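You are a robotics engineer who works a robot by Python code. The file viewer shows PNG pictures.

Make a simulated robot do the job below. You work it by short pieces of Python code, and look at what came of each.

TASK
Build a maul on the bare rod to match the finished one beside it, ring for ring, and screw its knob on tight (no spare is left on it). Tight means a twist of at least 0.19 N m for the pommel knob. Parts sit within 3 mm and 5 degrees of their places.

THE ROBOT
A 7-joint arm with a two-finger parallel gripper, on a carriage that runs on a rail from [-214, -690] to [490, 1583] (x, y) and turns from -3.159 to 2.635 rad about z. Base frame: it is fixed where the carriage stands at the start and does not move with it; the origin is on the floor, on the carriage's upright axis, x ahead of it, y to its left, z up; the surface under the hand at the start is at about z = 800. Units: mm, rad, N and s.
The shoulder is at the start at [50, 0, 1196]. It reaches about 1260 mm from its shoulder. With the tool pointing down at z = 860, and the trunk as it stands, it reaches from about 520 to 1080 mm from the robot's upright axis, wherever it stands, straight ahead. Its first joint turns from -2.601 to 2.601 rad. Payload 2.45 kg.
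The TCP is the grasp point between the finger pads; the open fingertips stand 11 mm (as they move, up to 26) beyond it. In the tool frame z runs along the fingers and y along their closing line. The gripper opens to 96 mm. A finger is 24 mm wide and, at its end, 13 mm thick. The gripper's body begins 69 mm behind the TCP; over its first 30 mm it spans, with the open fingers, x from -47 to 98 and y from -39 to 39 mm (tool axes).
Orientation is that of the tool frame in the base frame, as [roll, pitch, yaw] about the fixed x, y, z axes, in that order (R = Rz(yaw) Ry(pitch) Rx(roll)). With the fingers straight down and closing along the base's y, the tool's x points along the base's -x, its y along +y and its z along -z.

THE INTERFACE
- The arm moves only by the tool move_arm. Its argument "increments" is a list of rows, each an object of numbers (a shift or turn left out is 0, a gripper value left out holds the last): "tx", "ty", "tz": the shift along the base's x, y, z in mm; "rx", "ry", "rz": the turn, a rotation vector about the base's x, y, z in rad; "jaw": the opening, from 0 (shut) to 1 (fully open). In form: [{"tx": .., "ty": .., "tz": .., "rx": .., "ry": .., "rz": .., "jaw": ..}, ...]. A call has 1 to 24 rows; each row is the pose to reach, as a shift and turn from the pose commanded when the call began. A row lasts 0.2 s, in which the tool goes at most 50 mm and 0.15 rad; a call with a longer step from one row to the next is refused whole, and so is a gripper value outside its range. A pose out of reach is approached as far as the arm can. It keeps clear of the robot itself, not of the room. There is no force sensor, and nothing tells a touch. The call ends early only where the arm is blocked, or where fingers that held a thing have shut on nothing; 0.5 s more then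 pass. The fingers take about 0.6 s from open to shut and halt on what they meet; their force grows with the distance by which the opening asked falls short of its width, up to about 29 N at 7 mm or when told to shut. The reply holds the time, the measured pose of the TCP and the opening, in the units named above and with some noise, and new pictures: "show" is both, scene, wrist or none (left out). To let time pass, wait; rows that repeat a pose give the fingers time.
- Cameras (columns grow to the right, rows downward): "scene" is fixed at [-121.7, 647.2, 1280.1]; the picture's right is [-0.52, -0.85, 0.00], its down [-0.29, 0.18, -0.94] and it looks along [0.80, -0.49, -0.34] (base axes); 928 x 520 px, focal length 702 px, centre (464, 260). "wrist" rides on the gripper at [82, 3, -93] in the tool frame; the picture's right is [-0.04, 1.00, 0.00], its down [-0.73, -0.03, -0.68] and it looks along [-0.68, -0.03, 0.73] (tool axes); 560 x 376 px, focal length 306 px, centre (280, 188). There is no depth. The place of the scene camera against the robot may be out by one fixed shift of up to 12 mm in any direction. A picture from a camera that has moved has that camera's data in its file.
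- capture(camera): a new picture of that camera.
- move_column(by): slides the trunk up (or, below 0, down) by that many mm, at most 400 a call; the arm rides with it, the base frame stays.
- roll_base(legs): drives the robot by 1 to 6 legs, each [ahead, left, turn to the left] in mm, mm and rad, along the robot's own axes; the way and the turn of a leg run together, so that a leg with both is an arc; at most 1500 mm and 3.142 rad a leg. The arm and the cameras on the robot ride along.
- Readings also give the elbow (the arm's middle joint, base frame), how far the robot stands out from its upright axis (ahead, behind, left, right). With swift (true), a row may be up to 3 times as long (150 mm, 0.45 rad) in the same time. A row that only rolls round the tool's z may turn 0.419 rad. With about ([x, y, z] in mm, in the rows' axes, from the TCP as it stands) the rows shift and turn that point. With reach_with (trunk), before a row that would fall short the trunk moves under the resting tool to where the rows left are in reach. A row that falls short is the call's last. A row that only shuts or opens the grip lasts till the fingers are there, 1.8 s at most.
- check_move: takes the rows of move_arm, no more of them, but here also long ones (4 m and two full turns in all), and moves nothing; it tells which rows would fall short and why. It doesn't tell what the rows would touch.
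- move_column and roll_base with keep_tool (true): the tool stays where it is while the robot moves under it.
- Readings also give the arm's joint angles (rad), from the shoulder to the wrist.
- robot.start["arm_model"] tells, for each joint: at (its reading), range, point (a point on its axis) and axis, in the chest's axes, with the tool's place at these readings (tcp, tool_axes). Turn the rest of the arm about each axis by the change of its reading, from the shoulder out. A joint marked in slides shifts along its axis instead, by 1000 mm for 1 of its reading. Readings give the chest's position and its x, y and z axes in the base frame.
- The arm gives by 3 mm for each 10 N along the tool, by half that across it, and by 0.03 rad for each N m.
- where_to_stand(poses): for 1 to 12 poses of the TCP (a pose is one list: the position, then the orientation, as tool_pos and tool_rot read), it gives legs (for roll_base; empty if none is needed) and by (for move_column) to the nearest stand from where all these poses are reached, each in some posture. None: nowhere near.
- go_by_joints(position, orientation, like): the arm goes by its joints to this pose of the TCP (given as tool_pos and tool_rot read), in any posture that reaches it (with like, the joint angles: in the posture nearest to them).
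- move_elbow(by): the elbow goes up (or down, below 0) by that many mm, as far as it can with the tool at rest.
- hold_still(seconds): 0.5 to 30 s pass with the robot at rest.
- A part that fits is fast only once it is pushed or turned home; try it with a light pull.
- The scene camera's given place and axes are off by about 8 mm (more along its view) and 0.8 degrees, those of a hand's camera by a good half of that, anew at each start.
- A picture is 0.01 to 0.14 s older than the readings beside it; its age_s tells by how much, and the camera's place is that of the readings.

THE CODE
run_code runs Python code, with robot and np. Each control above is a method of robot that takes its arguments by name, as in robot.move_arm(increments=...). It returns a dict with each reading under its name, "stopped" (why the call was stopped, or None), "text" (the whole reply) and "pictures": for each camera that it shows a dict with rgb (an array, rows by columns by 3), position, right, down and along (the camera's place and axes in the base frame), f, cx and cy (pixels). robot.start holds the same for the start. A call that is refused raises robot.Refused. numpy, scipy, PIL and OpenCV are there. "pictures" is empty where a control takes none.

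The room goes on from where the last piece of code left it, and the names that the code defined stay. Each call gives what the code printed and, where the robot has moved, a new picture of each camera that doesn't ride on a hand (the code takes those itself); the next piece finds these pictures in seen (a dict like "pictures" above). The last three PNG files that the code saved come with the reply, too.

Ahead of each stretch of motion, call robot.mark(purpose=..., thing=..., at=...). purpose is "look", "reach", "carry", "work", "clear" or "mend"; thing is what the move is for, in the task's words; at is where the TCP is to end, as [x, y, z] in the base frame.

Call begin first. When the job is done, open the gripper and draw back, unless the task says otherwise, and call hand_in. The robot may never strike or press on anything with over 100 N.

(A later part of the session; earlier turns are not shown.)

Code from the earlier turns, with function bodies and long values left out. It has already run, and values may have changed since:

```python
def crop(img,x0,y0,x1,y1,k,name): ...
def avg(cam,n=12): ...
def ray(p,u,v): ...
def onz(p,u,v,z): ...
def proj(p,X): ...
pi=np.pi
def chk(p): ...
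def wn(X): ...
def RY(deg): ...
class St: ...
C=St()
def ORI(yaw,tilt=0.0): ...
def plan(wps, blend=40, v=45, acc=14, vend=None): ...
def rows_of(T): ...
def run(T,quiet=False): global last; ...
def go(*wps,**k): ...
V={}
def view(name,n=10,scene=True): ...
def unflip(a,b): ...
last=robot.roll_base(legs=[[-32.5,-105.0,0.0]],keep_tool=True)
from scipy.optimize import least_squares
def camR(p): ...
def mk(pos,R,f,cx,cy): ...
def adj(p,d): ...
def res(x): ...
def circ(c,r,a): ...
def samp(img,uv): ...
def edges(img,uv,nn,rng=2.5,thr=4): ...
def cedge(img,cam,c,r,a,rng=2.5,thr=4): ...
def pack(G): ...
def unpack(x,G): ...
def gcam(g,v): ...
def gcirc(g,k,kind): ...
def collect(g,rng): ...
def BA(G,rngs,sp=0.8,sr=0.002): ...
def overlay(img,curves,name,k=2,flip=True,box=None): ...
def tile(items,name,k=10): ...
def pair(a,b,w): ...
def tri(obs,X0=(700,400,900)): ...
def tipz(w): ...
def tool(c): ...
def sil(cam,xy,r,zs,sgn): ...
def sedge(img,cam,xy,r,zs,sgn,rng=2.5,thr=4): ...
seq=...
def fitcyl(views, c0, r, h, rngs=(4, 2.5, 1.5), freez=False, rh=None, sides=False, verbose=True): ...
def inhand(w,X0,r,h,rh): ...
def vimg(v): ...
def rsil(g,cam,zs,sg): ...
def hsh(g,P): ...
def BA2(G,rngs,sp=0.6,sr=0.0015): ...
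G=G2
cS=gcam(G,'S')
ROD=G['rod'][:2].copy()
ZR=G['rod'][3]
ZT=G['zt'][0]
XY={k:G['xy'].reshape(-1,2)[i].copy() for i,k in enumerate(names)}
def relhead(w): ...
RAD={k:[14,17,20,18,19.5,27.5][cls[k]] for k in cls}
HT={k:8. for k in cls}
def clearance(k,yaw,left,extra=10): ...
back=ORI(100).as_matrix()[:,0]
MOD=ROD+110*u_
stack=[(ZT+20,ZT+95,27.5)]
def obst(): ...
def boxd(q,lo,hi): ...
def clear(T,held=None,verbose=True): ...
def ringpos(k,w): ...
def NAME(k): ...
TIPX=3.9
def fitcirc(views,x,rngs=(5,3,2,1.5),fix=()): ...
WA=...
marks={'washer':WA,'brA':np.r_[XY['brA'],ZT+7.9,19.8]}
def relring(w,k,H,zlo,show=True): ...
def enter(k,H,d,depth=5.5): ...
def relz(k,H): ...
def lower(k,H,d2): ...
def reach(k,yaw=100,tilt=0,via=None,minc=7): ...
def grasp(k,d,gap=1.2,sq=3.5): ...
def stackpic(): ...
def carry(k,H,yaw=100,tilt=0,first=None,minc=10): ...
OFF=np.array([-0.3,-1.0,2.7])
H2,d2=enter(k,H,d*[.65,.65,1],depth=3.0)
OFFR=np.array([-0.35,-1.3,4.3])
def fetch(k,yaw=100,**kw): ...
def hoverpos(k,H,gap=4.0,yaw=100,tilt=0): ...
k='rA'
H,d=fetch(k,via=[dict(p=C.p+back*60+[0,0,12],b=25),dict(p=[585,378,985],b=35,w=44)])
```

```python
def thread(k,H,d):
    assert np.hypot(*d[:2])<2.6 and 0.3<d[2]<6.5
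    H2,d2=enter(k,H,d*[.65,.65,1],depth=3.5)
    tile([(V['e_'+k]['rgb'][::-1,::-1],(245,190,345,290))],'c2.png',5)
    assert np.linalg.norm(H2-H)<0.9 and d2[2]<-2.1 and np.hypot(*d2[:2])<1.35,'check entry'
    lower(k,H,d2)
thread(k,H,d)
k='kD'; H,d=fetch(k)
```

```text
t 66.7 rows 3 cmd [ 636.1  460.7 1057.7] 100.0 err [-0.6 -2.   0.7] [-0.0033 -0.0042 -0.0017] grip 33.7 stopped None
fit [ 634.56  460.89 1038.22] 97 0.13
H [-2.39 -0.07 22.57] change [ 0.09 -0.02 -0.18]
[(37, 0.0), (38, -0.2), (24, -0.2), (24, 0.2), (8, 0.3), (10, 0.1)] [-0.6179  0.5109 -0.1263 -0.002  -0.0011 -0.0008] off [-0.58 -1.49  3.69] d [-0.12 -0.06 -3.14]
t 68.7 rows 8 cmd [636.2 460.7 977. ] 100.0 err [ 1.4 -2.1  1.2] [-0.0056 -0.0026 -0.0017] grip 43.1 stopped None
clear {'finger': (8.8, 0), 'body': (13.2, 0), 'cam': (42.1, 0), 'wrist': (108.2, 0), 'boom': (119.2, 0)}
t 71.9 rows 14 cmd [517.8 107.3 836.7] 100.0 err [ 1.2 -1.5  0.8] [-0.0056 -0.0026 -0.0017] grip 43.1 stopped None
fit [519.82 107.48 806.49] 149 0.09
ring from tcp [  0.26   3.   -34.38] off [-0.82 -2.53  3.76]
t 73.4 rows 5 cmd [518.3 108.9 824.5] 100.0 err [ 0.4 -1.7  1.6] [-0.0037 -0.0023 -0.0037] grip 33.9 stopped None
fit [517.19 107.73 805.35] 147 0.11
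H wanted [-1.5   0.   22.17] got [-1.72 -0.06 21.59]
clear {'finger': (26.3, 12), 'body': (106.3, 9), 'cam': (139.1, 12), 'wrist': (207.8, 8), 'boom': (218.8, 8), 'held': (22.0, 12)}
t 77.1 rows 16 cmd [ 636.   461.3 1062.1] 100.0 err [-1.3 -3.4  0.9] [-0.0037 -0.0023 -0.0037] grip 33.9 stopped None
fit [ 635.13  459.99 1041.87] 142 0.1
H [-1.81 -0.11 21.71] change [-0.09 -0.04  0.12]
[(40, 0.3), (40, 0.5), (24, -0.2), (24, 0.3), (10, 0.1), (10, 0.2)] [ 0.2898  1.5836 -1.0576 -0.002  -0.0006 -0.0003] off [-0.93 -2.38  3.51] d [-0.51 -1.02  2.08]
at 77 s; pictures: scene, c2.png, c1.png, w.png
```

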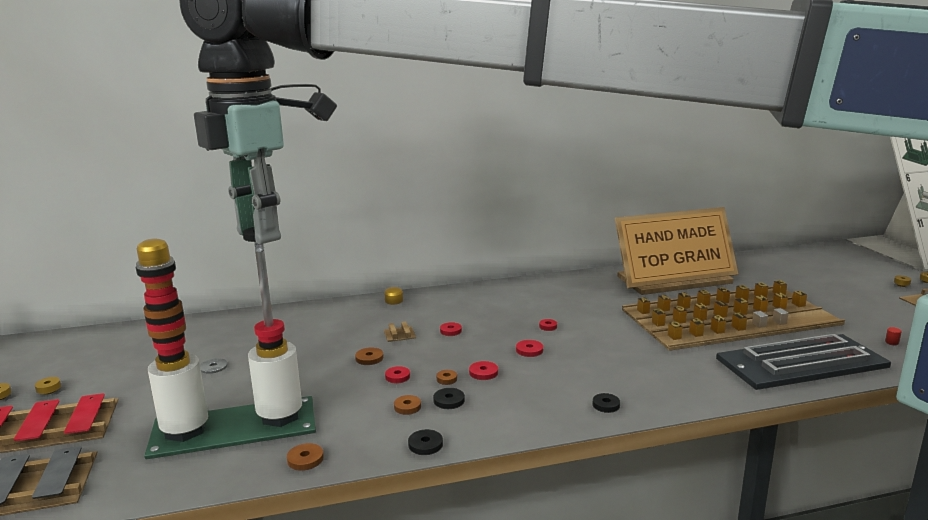

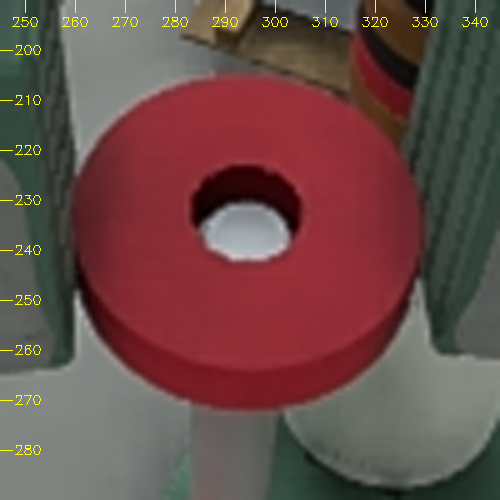

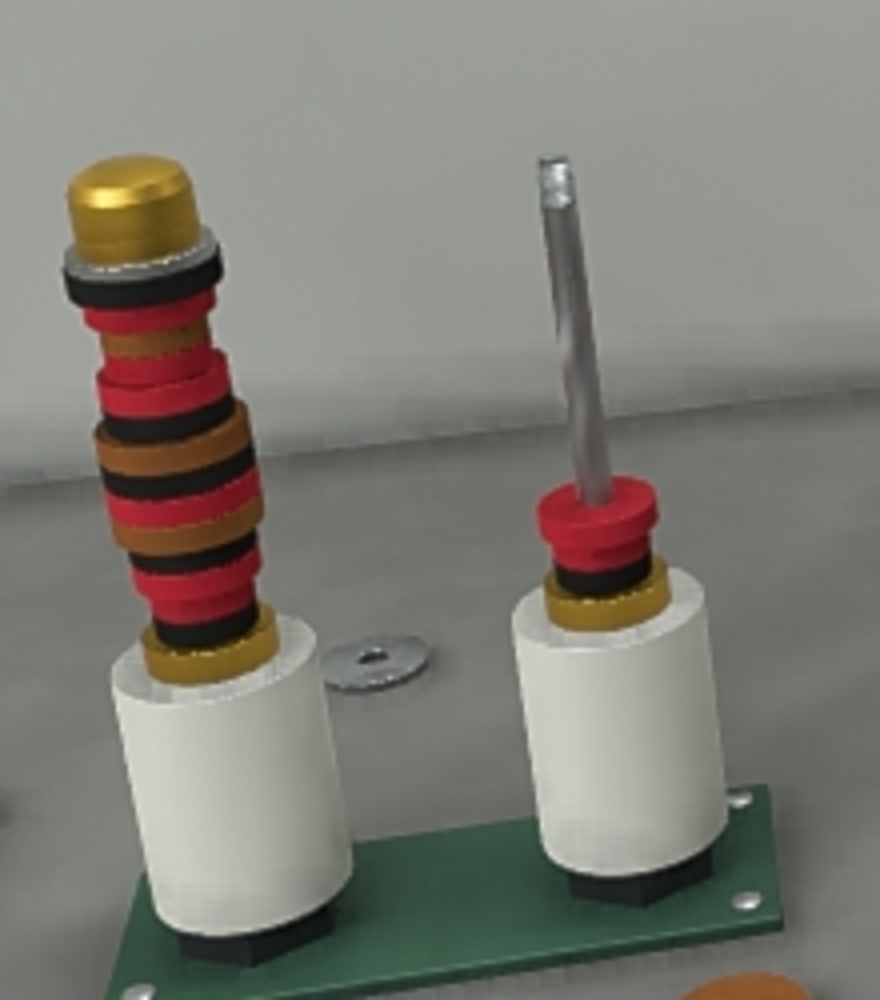

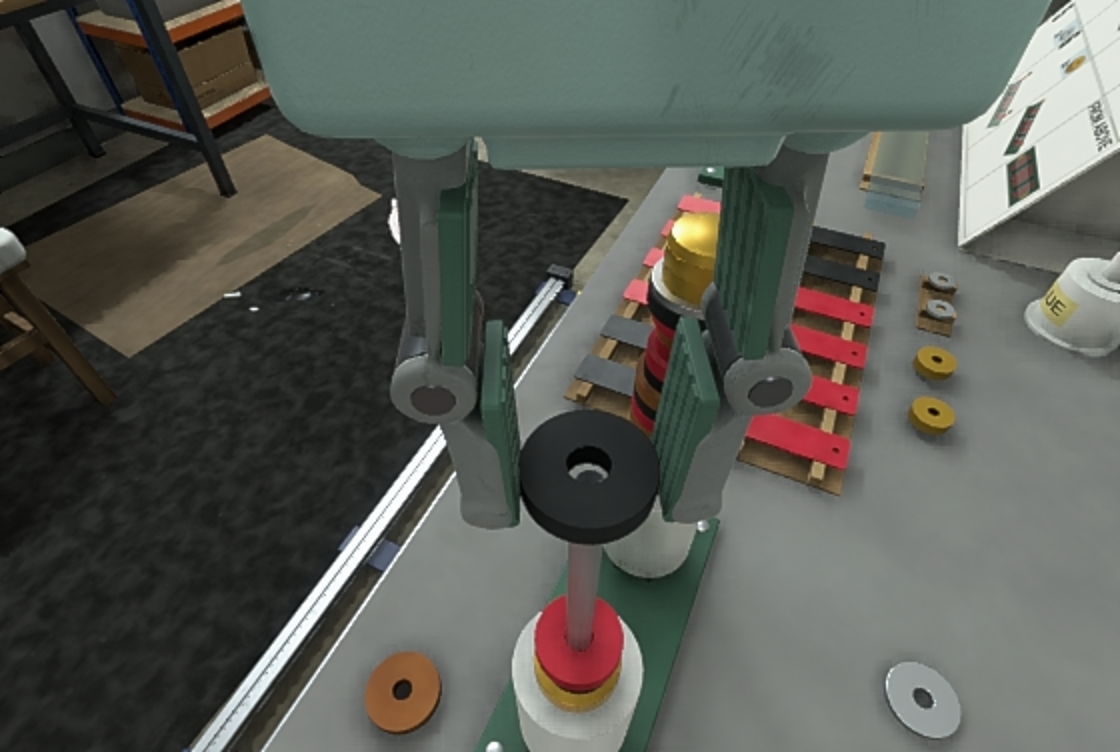

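```python
OFFR=np.array([-0.45,-1.5,3.9])
thread(k,H,d)
k='brD'; H,d=fetch(k)
```

```text
t 77.9 rows 3 cmd [ 636.3  461.9 1056.5] 100.0 err [-0.8 -0.5  1. ] [-0.0037 -0.0023 -0.0037] grip 33.9 stopped None
fit [ 635.21  462.3  1037.25] 98 0.1
H [-1.86 -0.12 21.81] change [-0.05 -0.02  0.1 ]
[(40, 0.8), (40, 0.4), (24, -0.2), (24, 0.3), (10, 0.0), (10, 0.1)] [-0.0224  0.6849 -0.9593 -0.0026 -0.0011 -0.0001] off [-0.75 -1.26  3.95] d [-0.    0.78 -3.05]
t 79.7 rows 8 cmd [636.3 461.5 977. ] 100.0 err [-0.1 -1.6  0.3] [-0.0038 -0.0013 -0.0037] grip 43.1 stopped None
clear {'finger': (8.6, 1), 'body': (13.2, 0), 'cam': (41.5, 0), 'wrist': (108.2, 0), 'boom': (119.2, 0)}
t 82.3 rows 10 cmd [723.  302.3 835.9] 100.0 err [ 2.7 -2.3  1. ] [-0.0038 -0.0013 -0.0037] grip 50.1 stopped None
fit [722.59 303.34 805.83] 148 0.1
ring from tcp [ -0.55   2.74 -33.03] off [-0.01 -2.26  3.2 ]
t 84.2 rows 5 cmd [722.7 303.5 824.6] 100.0 err [ 0.9 -1.4  1.2] [-0.0038 -0.0013 -0.0037] grip 40.2 stopped None
fit [723.82 302.12 806.89] 144 0.11
H wanted [-1.5   0.   21.65] got [-0.86 -0.04 20.75]
clear {'finger': (28.1, 10), 'body': (71.0, 5), 'cam': (137.6, 10), 'wrist': (123.1, 0), 'boom': (134.1, 0), 'held': (20.8, 9)}
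t 87.4 rows 14 cmd [ 635.9  462.3 1061.7] 100.0 err [ 1.2 -1.1  0.3] [-0.0038 -0.0013 -0.0037] grip 40.2 stopped None
fit [ 636.46  461.12 1042.58] 146 0.11
H [-1.02 -0.06 20.95] change [-0.15 -0.03  0.2 ]
[(40, 0.3), (40, 0.3), (24, -0.2), (24, 0.3), (8, -0.4), (10, -0.1)] [ 0.718   1.4917  0.03   -0.0019 -0.0006 -0.0004] off [-0.17 -0.89  3.02] d [0.3  0.71 1.92]
at 87 s; pictures: scene, c2.png, c1.png, w.png
```

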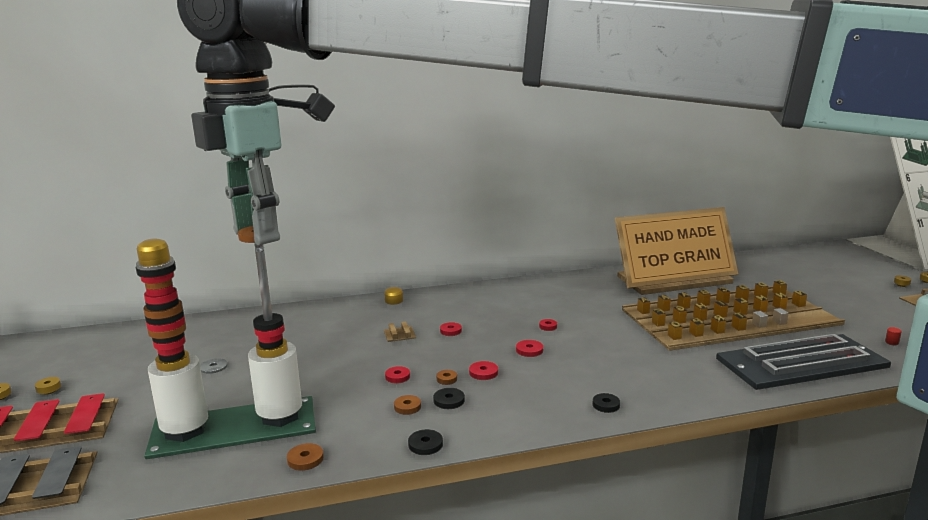

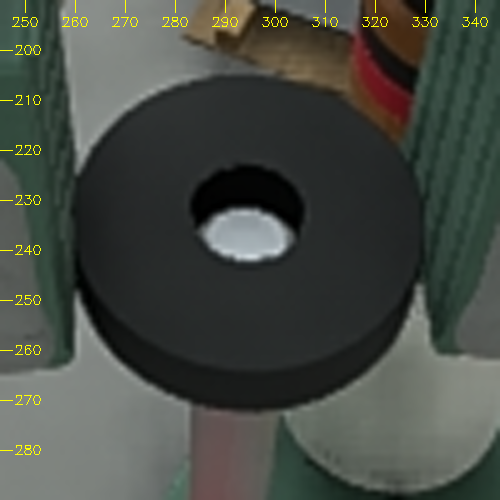

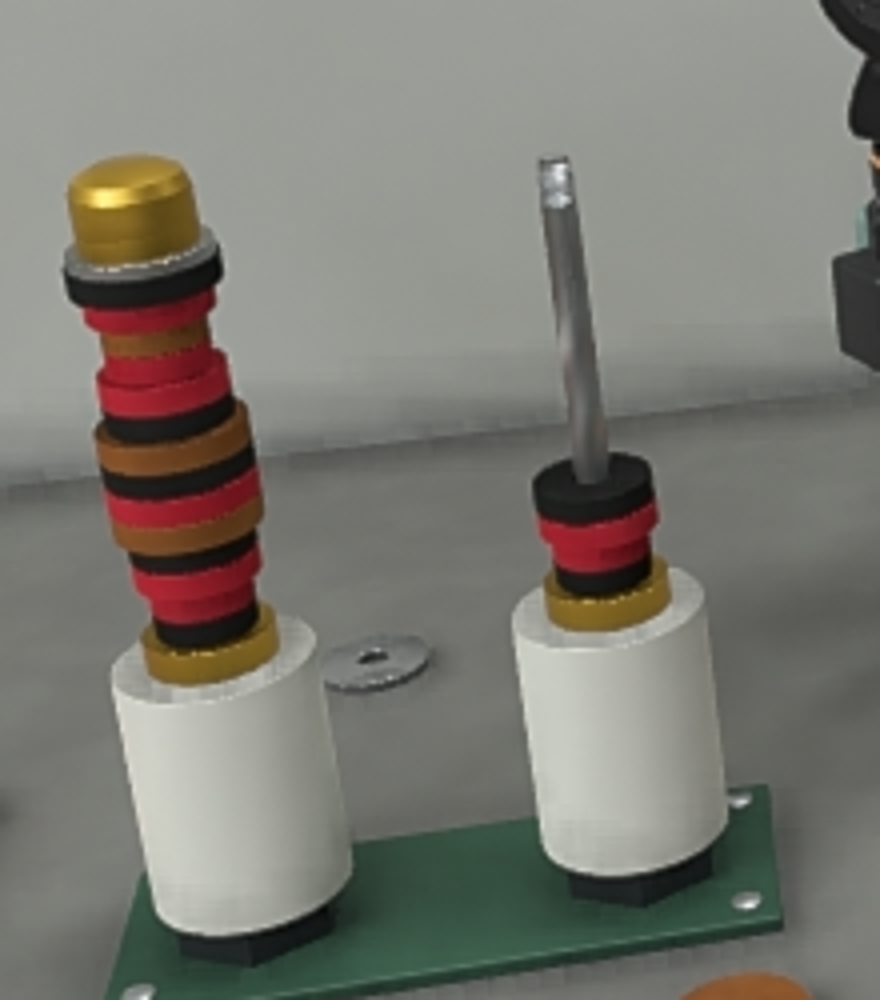

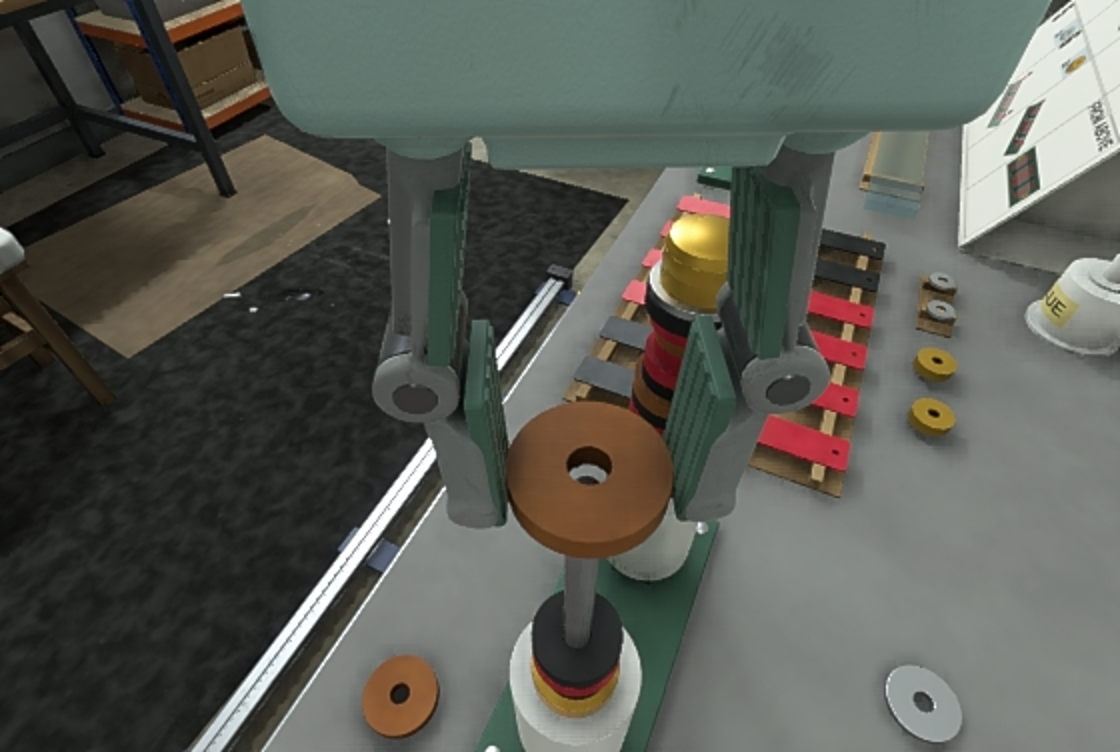

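```python
OFFR=np.array([-0.45,-1.4,3.7])
thread(k,H,d)
k='rD'; H,d=fetch(k)
```

```text
t 88.3 rows 3 cmd [ 635.7  461.8 1056.2] 100.0 err [ 0.9 -1.3  1.3] [-0.0038 -0.0013 -0.0037] grip 40.2 stopped None
fit [ 635.86  462.21 1038.32] 99 0.1
H [-1.   -0.09 20.96] change [ 0.01 -0.02  0.  ]
[(40, -0.0), (40, 0.0), (24, -0.2), (24, 0.2), (8, -0.0), (10, -0.1)] [ 0.4476  0.0163  0.1526 -0.0002 -0.0011  0.0003] off [-0.12 -0.5   2.96] d [ 0.16  0.64 -3.57]
t 90.3 rows 8 cmd [635.6 461.5 977. ] 100.0 err [-0.2  0.1  1.9] [-0.0038 -0.0013 -0.0037] grip 49.5 stopped None
clear {'finger': (8.8, 1), 'body': (13.2, 0), 'cam': (41.4, 0), 'wrist': (108.2, 0), 'boom': (119.2, 0)}
t 93.1 rows 12 cmd [596.  188.5 835.9] 100.0 err [-0.  -1.7  1.2] [-0.0038 -0.0013 -0.0037] grip 49.5 stopped None
fit [596.13 189.94 805.58] 149 0.11
ring from tcp [  1.54   2.45 -32.42] off [-2.1  -1.98  2.59]
t 94.3 rows 5 cmd [597.8 189.4 825.2] 100.0 err [ 0.3 -1.2  1. ] [-0.0038 -0.0013 -0.0037] grip 39.9 stopped None
fit [596.56 189.23 805.18] 144 0.12
H wanted [-1.5   0.   21.65] got [-1.99 -0.07 21.58]
clear {'finger': (29.5, 11), 'body': (98.3, 7), 'cam': (139.4, 11), 'wrist': (184.4, 5), 'boom': (195.4, 5), 'held': (21.8, 10)}
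t 97.7 rows 15 cmd [ 636.1  461.1 1062.7] 100.0 err [-0.1 -1.9  1.7] [-0.0038 -0.0013 -0.0037] grip 39.9 stopped None
fit [ 635.06  460.59 1043.32] 142 0.12
H [-2.01 -0.06 21.6 ] change [-0.02  0.01  0.02]
[(40, -0.3), (25, -0.5), (24, -0.2), (24, 0.1), (10, 0.3), (10, 0.1)] [ 0.2169  0.9678 -0.7128 -0.0022 -0.0012 -0.0006] off [-0.87 -1.96  3.62] d [-0.4  -0.58  2.89]
at 98 s; pictures: scene, c2.png, c1.png, w.png
```

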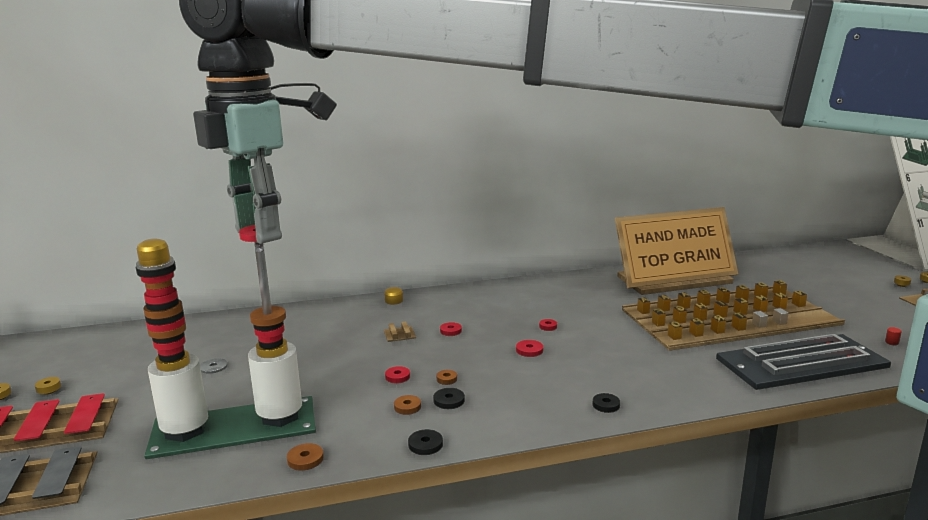

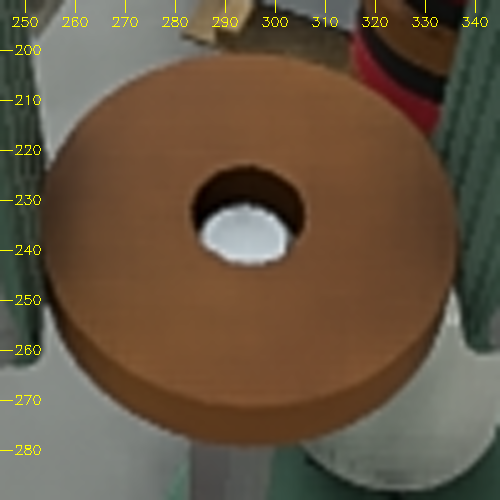

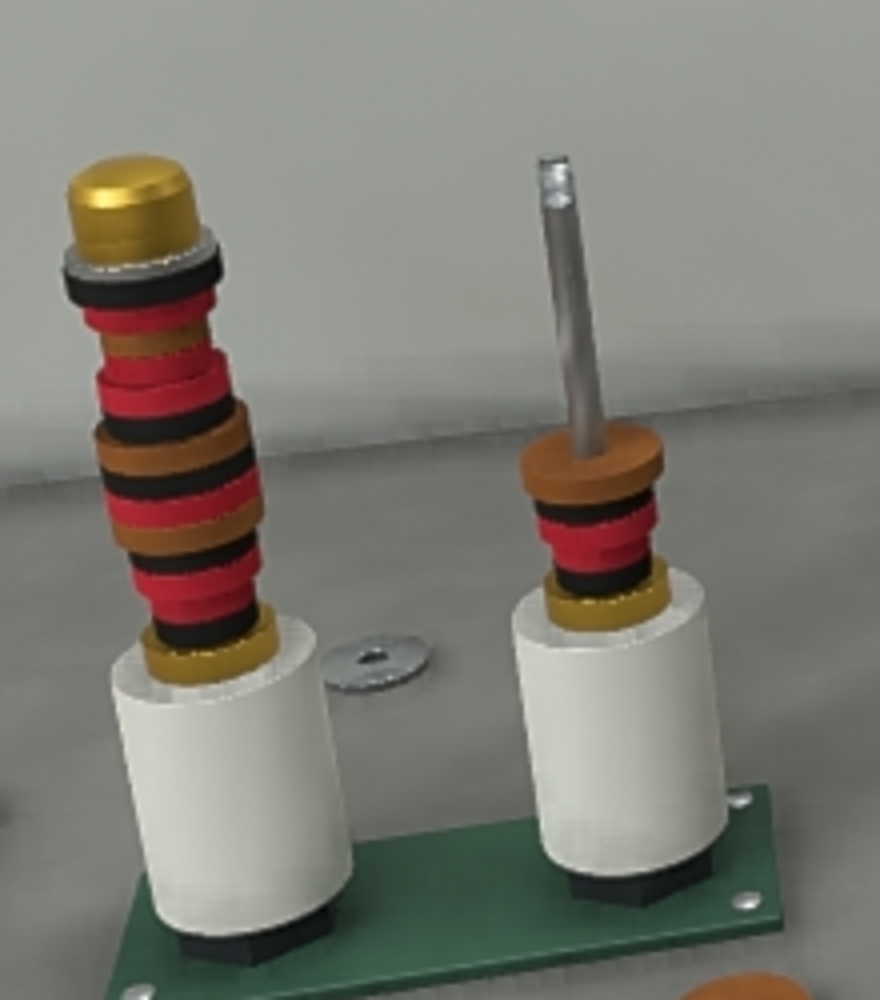

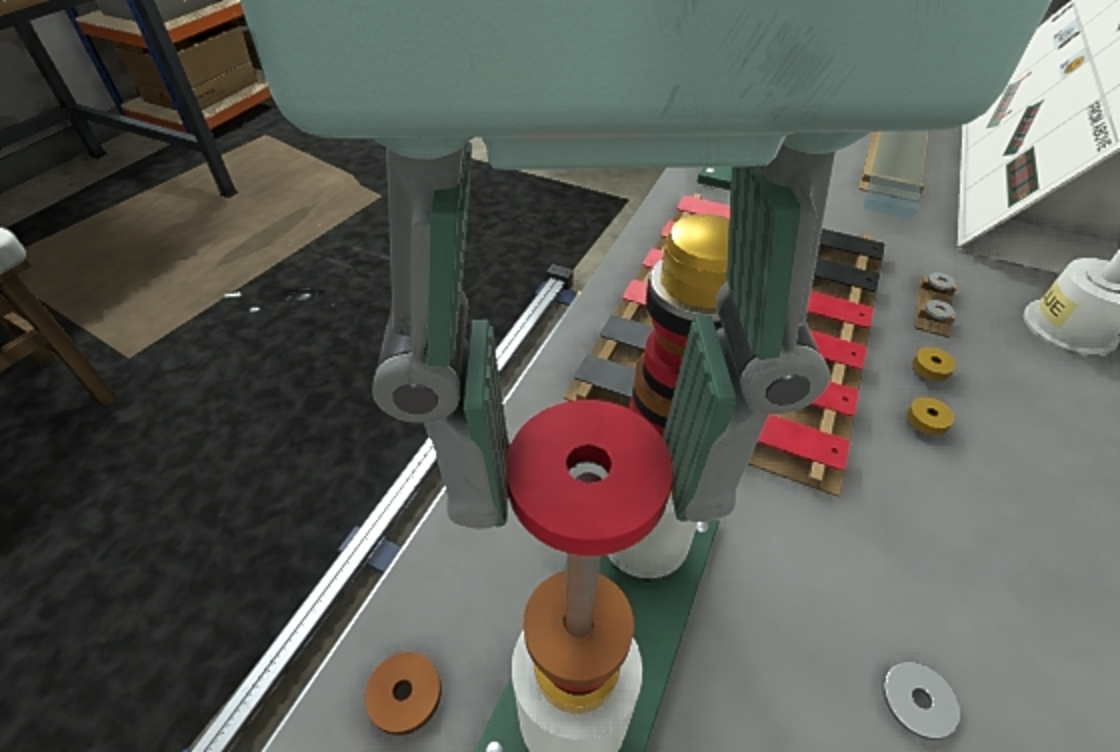

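```python
refs=[v for n,v in V.items() if 'cam' in v]
def fitarc(views,x,arcs,fix=(),rngs=(5,3,2,1.5)):
    x=np.array(x,float); x0=x.copy()
    for rng in rngs:
        E=[(c,)+cedge(im,c,x[:3],x[3],np.arctan2(*(x[:3]-c['position'])[1::-1])+arcs,rng) for im,c in views]
        so=least_squares(lambda x:np.concatenate([((proj(c,circ(x[:3],x[3],a))-e)*nn).sum(1) for c,a,e,nn in E]+[[(x[i]-x0[i])*100 for i in fix]]),x,loss='soft_l1',f_scale=.3); x=so.x
    print(x.round(2),len(so.fun),np.median(abs(so.fun)).round(2)); return x
vw=[(v['rgb'],v['cam']) for v in refs]; c=refs[-1]['cam']
M={'washer':(WA,np.linspace(-3,3,24),.6),'brA':(marks['brA'],np.linspace(-1.5,1.5,24),.6)}
ar=np.r_[np.linspace(1.45,2.3,12),-np.linspace(1.45,2.3,12)]; M['head']=(fitarc(vw[4:],np.r_[ROD,ZT+95,27.5],ar,fix=(2,)),ar,.4)
ar=np.linspace(1.7,2.9,20); M['mk']=(fitarc([(v['rgb'],v['cam']) for v in refs if v['gw']>33],np.r_[MOD,ZT+209.5,20],ar,fix=(2,3)),ar,.4)
ar=np.linspace(-1.6,1.6,16)
for n,ab in(('y1',(931,412)),('y2',(935,360))): M[n]=(fitarc(vw,np.r_[onz(c,*unflip(*ab),ZT+10),17],ar,fix=(2,)),ar,.6)
def relring(w,k,H,zlo,skip=(),scene=True):
    x=np.r_[-.2,1.0,-.6,-.002,-.0004,-.0002]; r=RAD[k]; h=HT[k]; im=w['rgb']; ims=w['scene']; xp=x.copy()
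    def cen(x): p,Rt=tool(adj(w,G['he']+x)); return p+Rt@H
    for rng in(3.5,2.5,1.5,1.2):
        c=adj(w,G['he']+x); X=cen(x); as_=np.arctan2(*(X-cS['position'])[1::-1])
        zhi=X[2]-h-r*1.9-12
        ER=[(sg,)+sedge(im,c,ROD,5,np.arange(zlo,zhi,1.5),sg,rng) for sg in(1,-1)] if zhi>zlo+3 else []
        EM=[(m,sg)+cedge(im,c,m[:3],m[3],np.arctan2(*(m[:3]-c['position'])[1::-1])+ar,rng) for n,(m,ar,sg) in M.items() if n not in skip]
        ES=sedge(ims,cS,X[:2],r,X[2]-np.linspace(1,h-1,10),1,min(rng,2.5))
        EB=cedge(ims,cS,X-[0,0,h],r,as_+pi-np.linspace(.55,1.35,10),min(rng,2.5))
        def f(x,parts=False):
            c=adj(w,G['he']+x); X=cen(x)
            o=[((proj(c,rsil(G,c,z,sg))-e)*nn).sum(1)/.35 for sg,z,e,nn in ER]
            o+=[((proj(c,circ(m[:3],m[3],a))-e)*nn).sum(1)/sg for m,sg,a,e,nn in EM]
            if scene:
                o.append((((proj(cS,sil(cS,X[:2],r,ES[0],1))-ES[1])*ES[2]).sum(1)-.18)/.3)
                o.append((((proj(cS,circ(X-[0,0,h],r,EB[0]))-EB[1])*EB[2]).sum(1)-.18)/.3)
            if parts: return [(len(q),round(float(np.median(q)),1)) for q in o if len(q)]
            return np.concatenate(o+[(x[:3]-xp[:3])/.8,(x[3:]-xp[3:])/.001])
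        x=least_squares(f,x,x_scale='jac',loss='soft_l1').x
    X=cen(x); d=np.r_[X[:2]-ROD,X[2]-h-ZR]; w['cam2']=adj(w,G['he']+x)
    print(f(x,True),'off',(tool(w['cam2'])[0]-w['cp']).round(2),'d',d.round(2)); return d
for n,kk,hh in(('c_kD','kD',[-1.81,-.11,21.71]),('c_brD','brD',[-1.02,-.06,20.95]),('c_rB','rB',[-1.15,-.13,22.78]),('c_rD','rD',H)):
    print(n,(tool(V[n]['cam'])[0]-V[n]['cp']).round(2)); relring(V[n],kk,np.array(hh),2000,skip=('brA',)); relring(V[n],kk,np.array(hh),2000,skip=('brA','washer'),scene=False)
print(stack[-1]); fitarc([(V['c_rD']['scene'],cS),(V['c_rD']['rgb'],V['c_rD']['cam'])],np.r_[ROD,stack[-1][1],20],np.r_[np.linspace(.5,1.5,12),-np.linspace(.5,1.5,12)],fix=(3,));
```

```text
[635.8  460.23 893.12  27.5 ] 195 0.27
[ 668.63  568.25 1007.62   20.  ] 171 0.1
[881.91 705.49 808.12  14.86] 209 0.1
[900.17 763.89 808.12  14.79] 209 0.11
c_kD [-0.93 -2.38  3.51]
[(24, -0.2), (22, 0.0), (17, 0.0), (16, 0.1), (16, -0.0), (10, -0.3), (10, 0.2)] off [-0.86 -2.45  3.45] d [-0.45 -1.09  2.03]
[(22, 0.0), (17, -0.0), (16, 0.0), (16, -0.1)] off [-0.84 -2.62  3.53] d [-0.43 -1.25  2.11]
c_brD [-0.17 -0.89  3.02]
[(24, -0.2), (21, 0.2), (20, 0.0), (16, 0.2), (16, 0.2), (8, -0.3), (10, -0.1)] off [-0.12 -0.9   3.05] d [0.35 0.71 1.95]
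[(21, 0.0), (20, 0.0), (16, 0.1), (16, 0.1)] off [-0.1  -1.55  3.63] d [0.36 0.07 2.53]
c_rB [ 0.12 -2.49  4.18]
[(24, -0.2), (21, 0.1), (17, 0.1), (16, -0.1), (16, 0.0), (10, 0.1), (10, -0.1)] off [ 0.14 -2.51  4.22] d [ 0.75 -1.37  3.76]
[(20, 0.1), (19, 0.3), (16, -0.1), (16, 0.0)] off [ 0.04 -2.    4.03] d [ 0.66 -0.87  3.57]
c_rD [-0.87 -1.96  3.62]
[(24, -0.2), (20, 0.2), (19, -0.0), (16, -0.0), (16, 0.1), (10, 0.2), (10, -0.1)] off [-0.76 -2.01  3.69] d [-0.3  -0.63  2.96]
[(21, 0.1), (18, 0.2), (16, -0.0), (16, 0.1)] off [-0.75 -2.27  3.98] d [-0.29 -0.9   3.25]
(np.float64(935.1163105922757), np.float64(943.1163105922757), 20)
[635.22 459.94 946.26  20.  ] 37 0.12
at 98 s; pictures: none, as the robot has not moved
```

```python
def levels(n,name='c1.png',z0=None):
    S=avg('scene',10)['rgb']; cur=[]
    for xy,m in((MOD2,15),(ROD,n)):
        z=z0 or ZT+95; a0=np.arctan2(*(xy-cS['position'][:2])[::-1])+pi
        for nm,r_ in seq[:m]:
            cur.append(proj(cS,circ(np.r_[xy,z],r_,a0+np.linspace(-1.57,1.57,9)))); z+=10 if nm=='brass' else 8
        cur.append(proj(cS,circ(np.r_[xy,z],r_,a0+np.linspace(-pi,pi,17))))
    overlay(S,cur,name,8,False,(120,230,310,385))
MOD2=np.array([668.3,567.2]); levels(6)
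```

```text
at 98 s; pictures: c1.png
```

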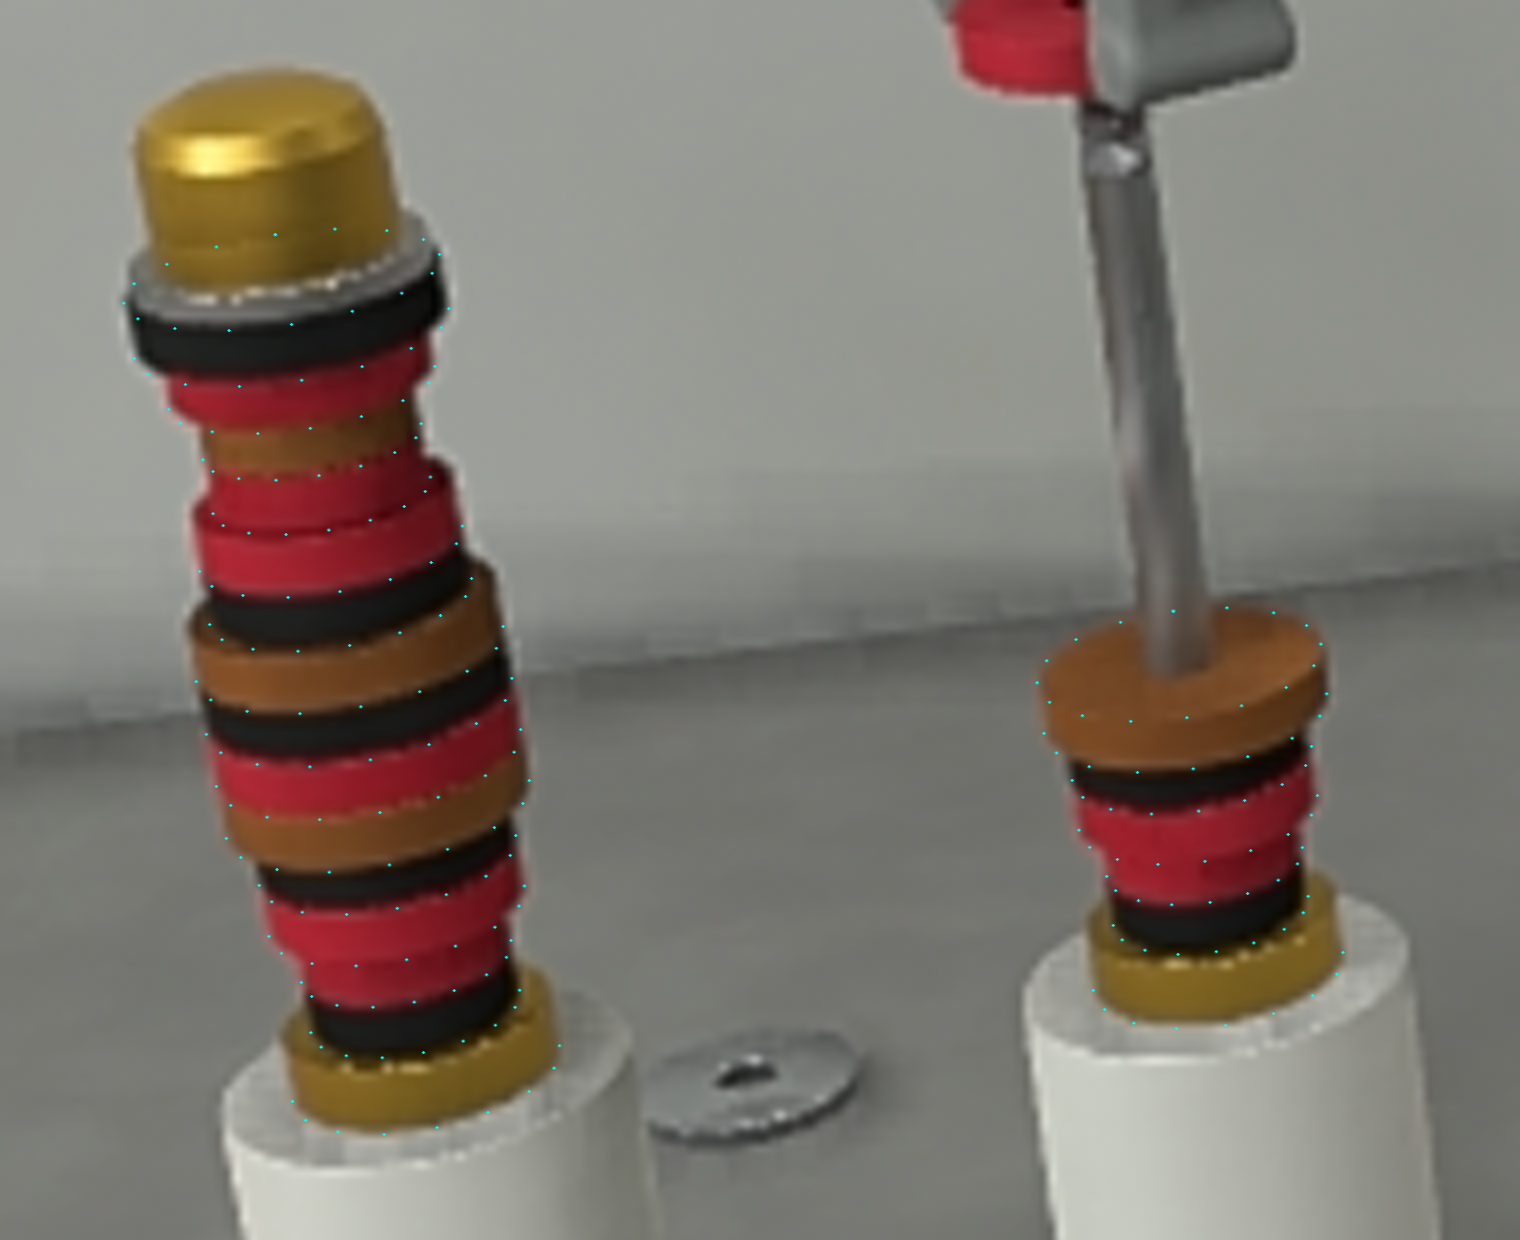

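```python
thread(k,H,d)
k='kA'; H,d=fetch(k)
```

```text
t 98.6 rows 3 cmd [ 636.4  461.5 1056.3] 100.0 err [-0.1 -2.8 -0.1] [-0.0038 -0.0013 -0.0037] grip 39.9 stopped None
fit [ 635.53  461.62 1036.17] 97 0.11
H [-2.02 -0.08 21.61] change [-0.01 -0.02  0.01]
[(17, 0.3), (17, 1.4), (24, -0.2), (24, 0.3), (20, 0.1), (20, 0.0), (16, 0.0), (16, 0.1), (10, 0.3), (10, -0.2)] off [-0.38 -1.6   2.6 ] d [ 0.34  0.16 -4.51]
t 100.4 rows 8 cmd [636.2 461.4 977. ] 100.0 err [-0.7 -0.6  0.4] [-0.0058 -0.0016 -0.0037] grip 49.1 stopped None
clear {'finger': (6.7, 0), 'body': (13.2, 0), 'cam': (41.6, 0), 'wrist': (108.2, 0), 'boom': (119.2, 0)}
Traceback (most recent call last):
  File "code45", line 3, in <module>
    k='kA'; H,d=fetch(k)
                ~~~~~^^^
  File "code39", line 4, in fetch
    d=reach(k,yaw,**kw); stackpic()
  File "code33", line 13, in reach
    assert clear(T)>minc
           ^^^^^^^^^^^^^
AssertionError
at 100 s; pictures: scene, w.png, c2.png
```

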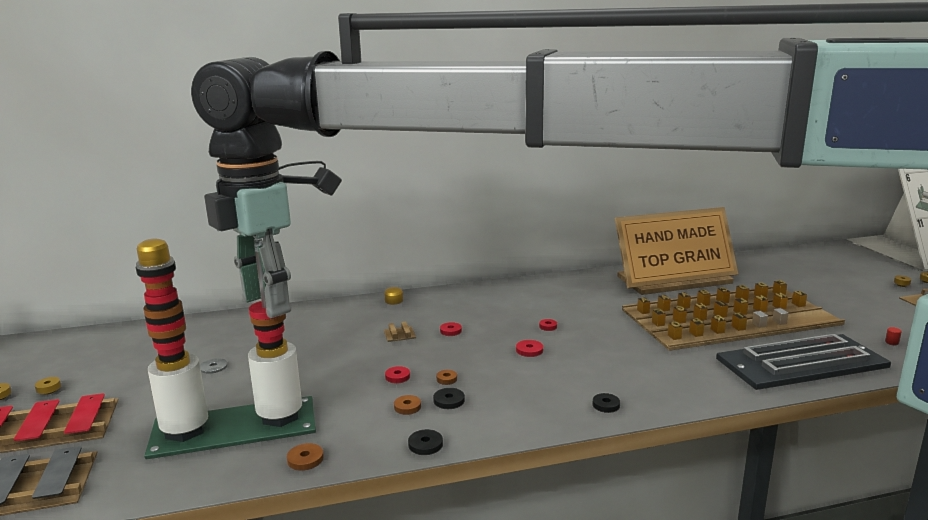

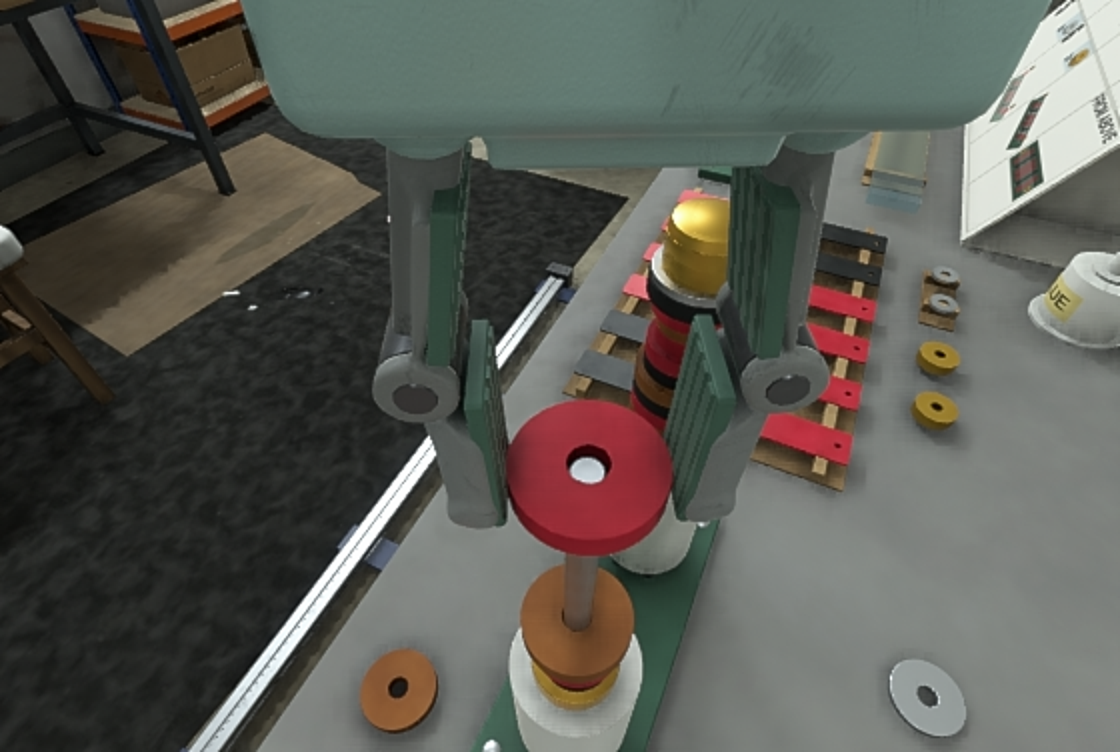

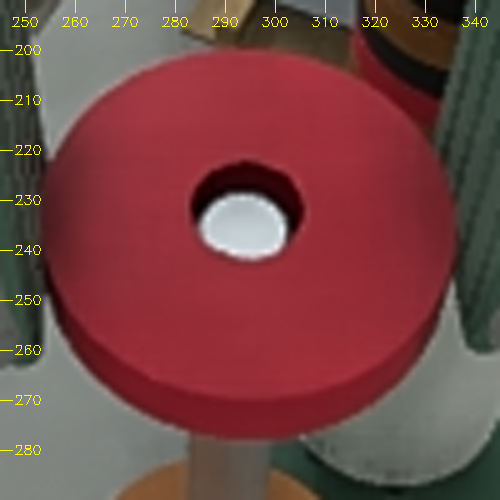

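```python
def reach(k,yaw=100,tilt=0,via=None,minc=3):
    wo=2*RAD[k]+10; Rt=ORI(yaw,tilt).as_matrix()
    hov=np.r_[XY[k],ZT+HT[k]+5]-Rt@[-1.5,0,tipz(wo)+TIPX]-OFF
    back=ORI(C.yaw).as_matrix()[:,0]
    wps=via or [dict(p=C.p+back*72+[0,0,10],b=30,w=max(wo,C.w))]
    T=plan(wps+[dict(p=hov+[0,0,45],b=45,w=wo,yaw=yaw,tilt=tilt),dict(p=hov)],v=45,acc=14,vend=9)
    assert clear(T)>minc
    t=robot.check_move(increments=rows_of(T))['text']; assert t.startswith('every'),t
    robot.mark(purpose='reach',thing=NAME(k),at=(hov-[0,0,HT[k]+4]).tolist())
    run(T); w=view('a_'+k,8,False); d,Rt=ringpos(k,w); print('ring from tcp',d.round(2),'off',(np.r_[XY[k],ZT+HT[k]]-d-C.p).round(2)); return d
H,d=fetch(k)
```

```text
clear {'finger': (6.7, 0), 'body': (13.2, 0), 'cam': (41.5, 0), 'wrist': (108.2, 0), 'boom': (119.2, 0)}
t 103.0 rows 11 cmd [492.3 336.7 835.9] 100.0 err [ 0.1 -1.1 -0.1] [-0.0058 -0.0016 -0.0037] grip 49.1 stopped None
fit [492.25 336.52 805.69] 148 0.1
ring from tcp [  1.41   0.38 -32.78] off [-1.97  0.09  2.95]
t 104.9 rows 5 cmd [494.  335.6 824.8] 100.0 err [ 0.9 -1.1  0.4] [-0.0038 -0.0013 -0.0037] grip 40.0 stopped None
fit [493.3  335.87 805.99] 148 0.11
H wanted [-1.5   0.   21.65] got [-1.78 -0.04 20.91]
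clear {'finger': (25.0, 10), 'body': (72.9, 5), 'cam': (132.3, 6), 'wrist': (132.0, 0), 'boom': (143.0, 0), 'held': (21.1, 9)}
t 108.2 rows 14 cmd [ 636.1  461.3 1062. ] 100.0 err [-1.  -1.2  2.6] [-0.0058 -0.0016 -0.0037] grip 40.0 stopped None
fit [ 635.87  461.74 1043.16] 141 0.17
H [-1.9  -0.09 21.09] change [-0.11 -0.05  0.17]
[(17, 0.2), (17, 0.6), (24, -0.2), (24, 0.2), (20, -0.1), (20, 0.0), (16, -0.0), (16, 0.0), (10, -0.1), (10, 0.1)] off [-0.78 -1.49  4.23] d [-0.28 -0.01  3.35]
at 108 s; pictures: scene, c1.png, w.png
```

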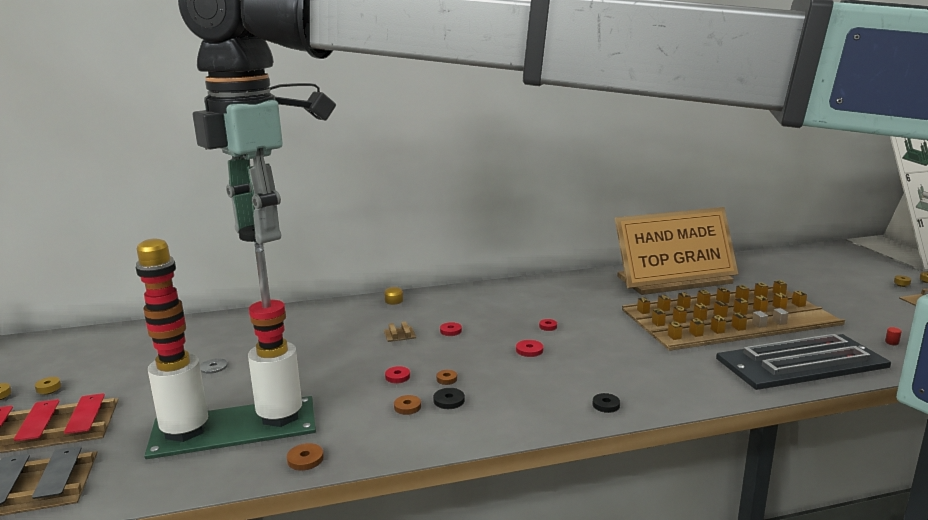

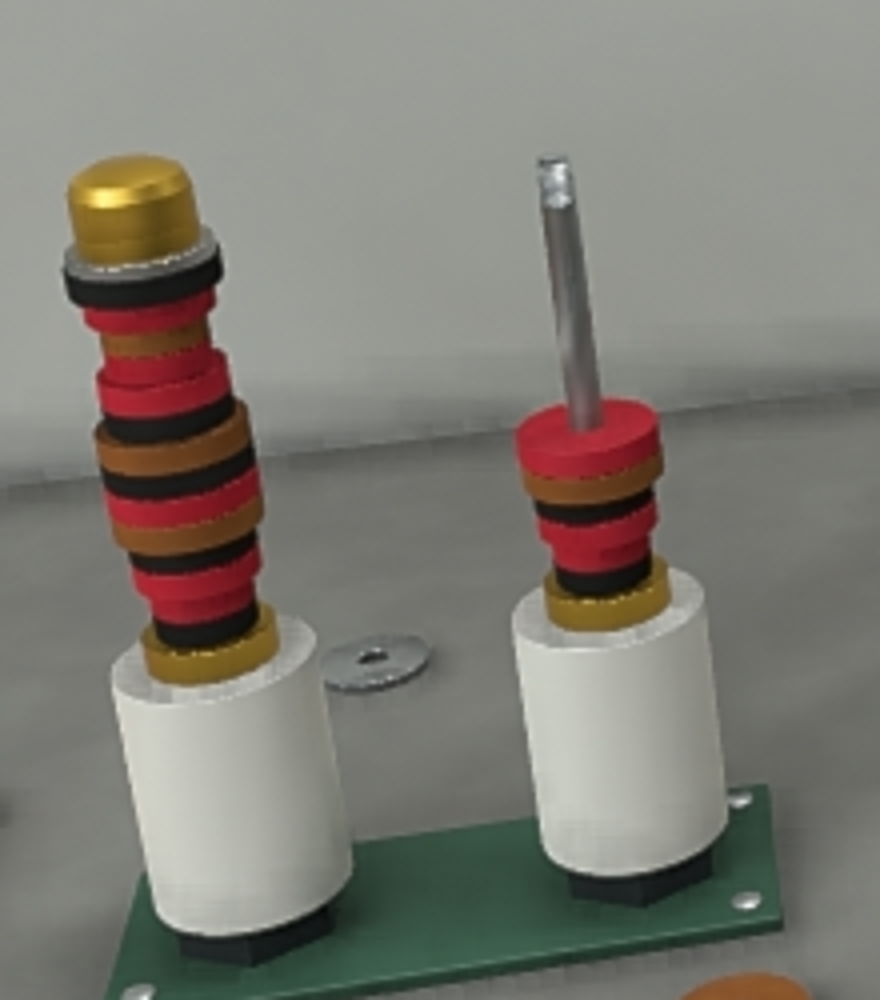

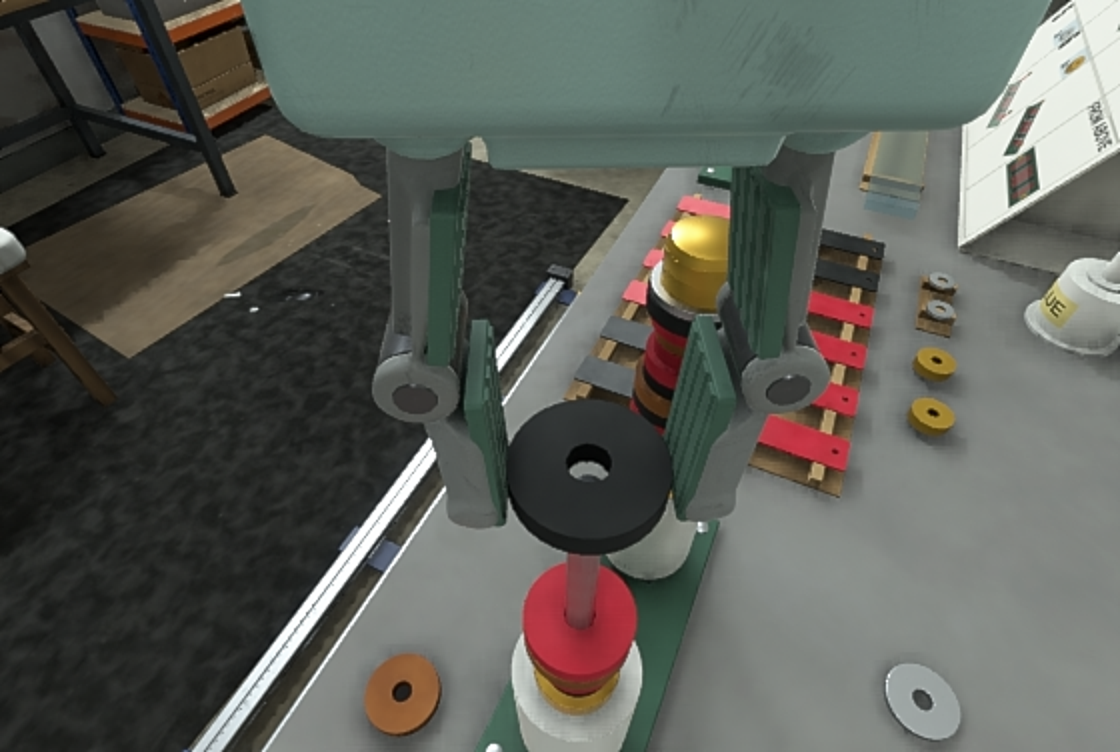

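```python
thread(k,H,d)
M.pop('brA')
k='brA'; H,d=fetch(k,via=[dict(p=C.p+back*55+[0,0,14],b=25,w=50),dict(p=[541,408,C.p[2]+12],b=38)])
```

```text
t 109.0 rows 3 cmd [ 636.3  461.3 1055.2] 100.0 err [-0.2 -2.   1.5] [-0.0058 -0.0016 -0.0037] grip 40.0 stopped None
fit [ 635.09  461.32 1035.57] 98 0.1
H [-1.92 -0.12 21.14] change [-0.02 -0.03  0.06]
[(12, 0.5), (12, 1.0), (24, -0.0), (24, 0.2), (20, -0.3), (20, 0.0), (16, -0.0), (16, -0.2), (10, 0.3), (10, -0.1)] off [-0.92 -1.45  3.84] d [-0.23  0.04 -3.88]
t 111.0 rows 8 cmd [636.4 461.3 980.6] 100.0 err [-0.6 -0.8  1. ] [-0.0058 -0.0016 -0.0037] grip 49.2 stopped None
clear {'finger': (4.2, 0), 'body': (17.1, 0), 'cam': (44.4, 0), 'wrist': (37.8, 10), 'boom': (48.8, 10)}
t 113.5 rows 11 cmd [542.4 463.4 835.9] 100.0 err [-0.4  0.2  1.1] [-0.0058 -0.0016 -0.0037] grip 49.2 stopped None
fit [542.19 462.28 806.19] 149 0.1
ring from tcp [  1.51   0.   -31.94] off [-2.07  0.47  2.11]
t 115.4 rows 5 cmd [544.1 461.9 825.7] 100.0 err [-0.2 -0.7  0.5] [-0.0058 -0.0016 -0.0037] grip 39.8 stopped None
fit [542.79 463.15 807.09] 146 0.1
H wanted [-1.5   0.   21.65] got [-1.87  0.01 20.95]
clear {'finger': (22.0, 2), 'body': (24.5, 0), 'cam': (48.6, 0), 'wrist': (34.2, 0), 'boom': (45.2, 0), 'held': (20.7, 8)}
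t 118.6 rows 13 cmd [ 636.1  461.2 1062.1] 100.0 err [ 0.8 -1.5  1.6] [-0.0058 -0.0016 -0.0037] grip 39.8 stopped None
fit [ 634.4   461.18 1042.16] 141 0.12
H [-2.04 -0.06 21.23] change [-0.17 -0.07  0.28]
[(11, 0.3), (11, 0.6), (24, -0.2), (20, 0.0), (20, 0.0), (16, 0.2), (16, 0.2), (10, -0.2), (10, 0.1)] off [-0.53 -0.8   3.58] d [-0.03  0.7   2.59]
at 119 s; pictures: scene, c2.png, c1.png, w.png
```

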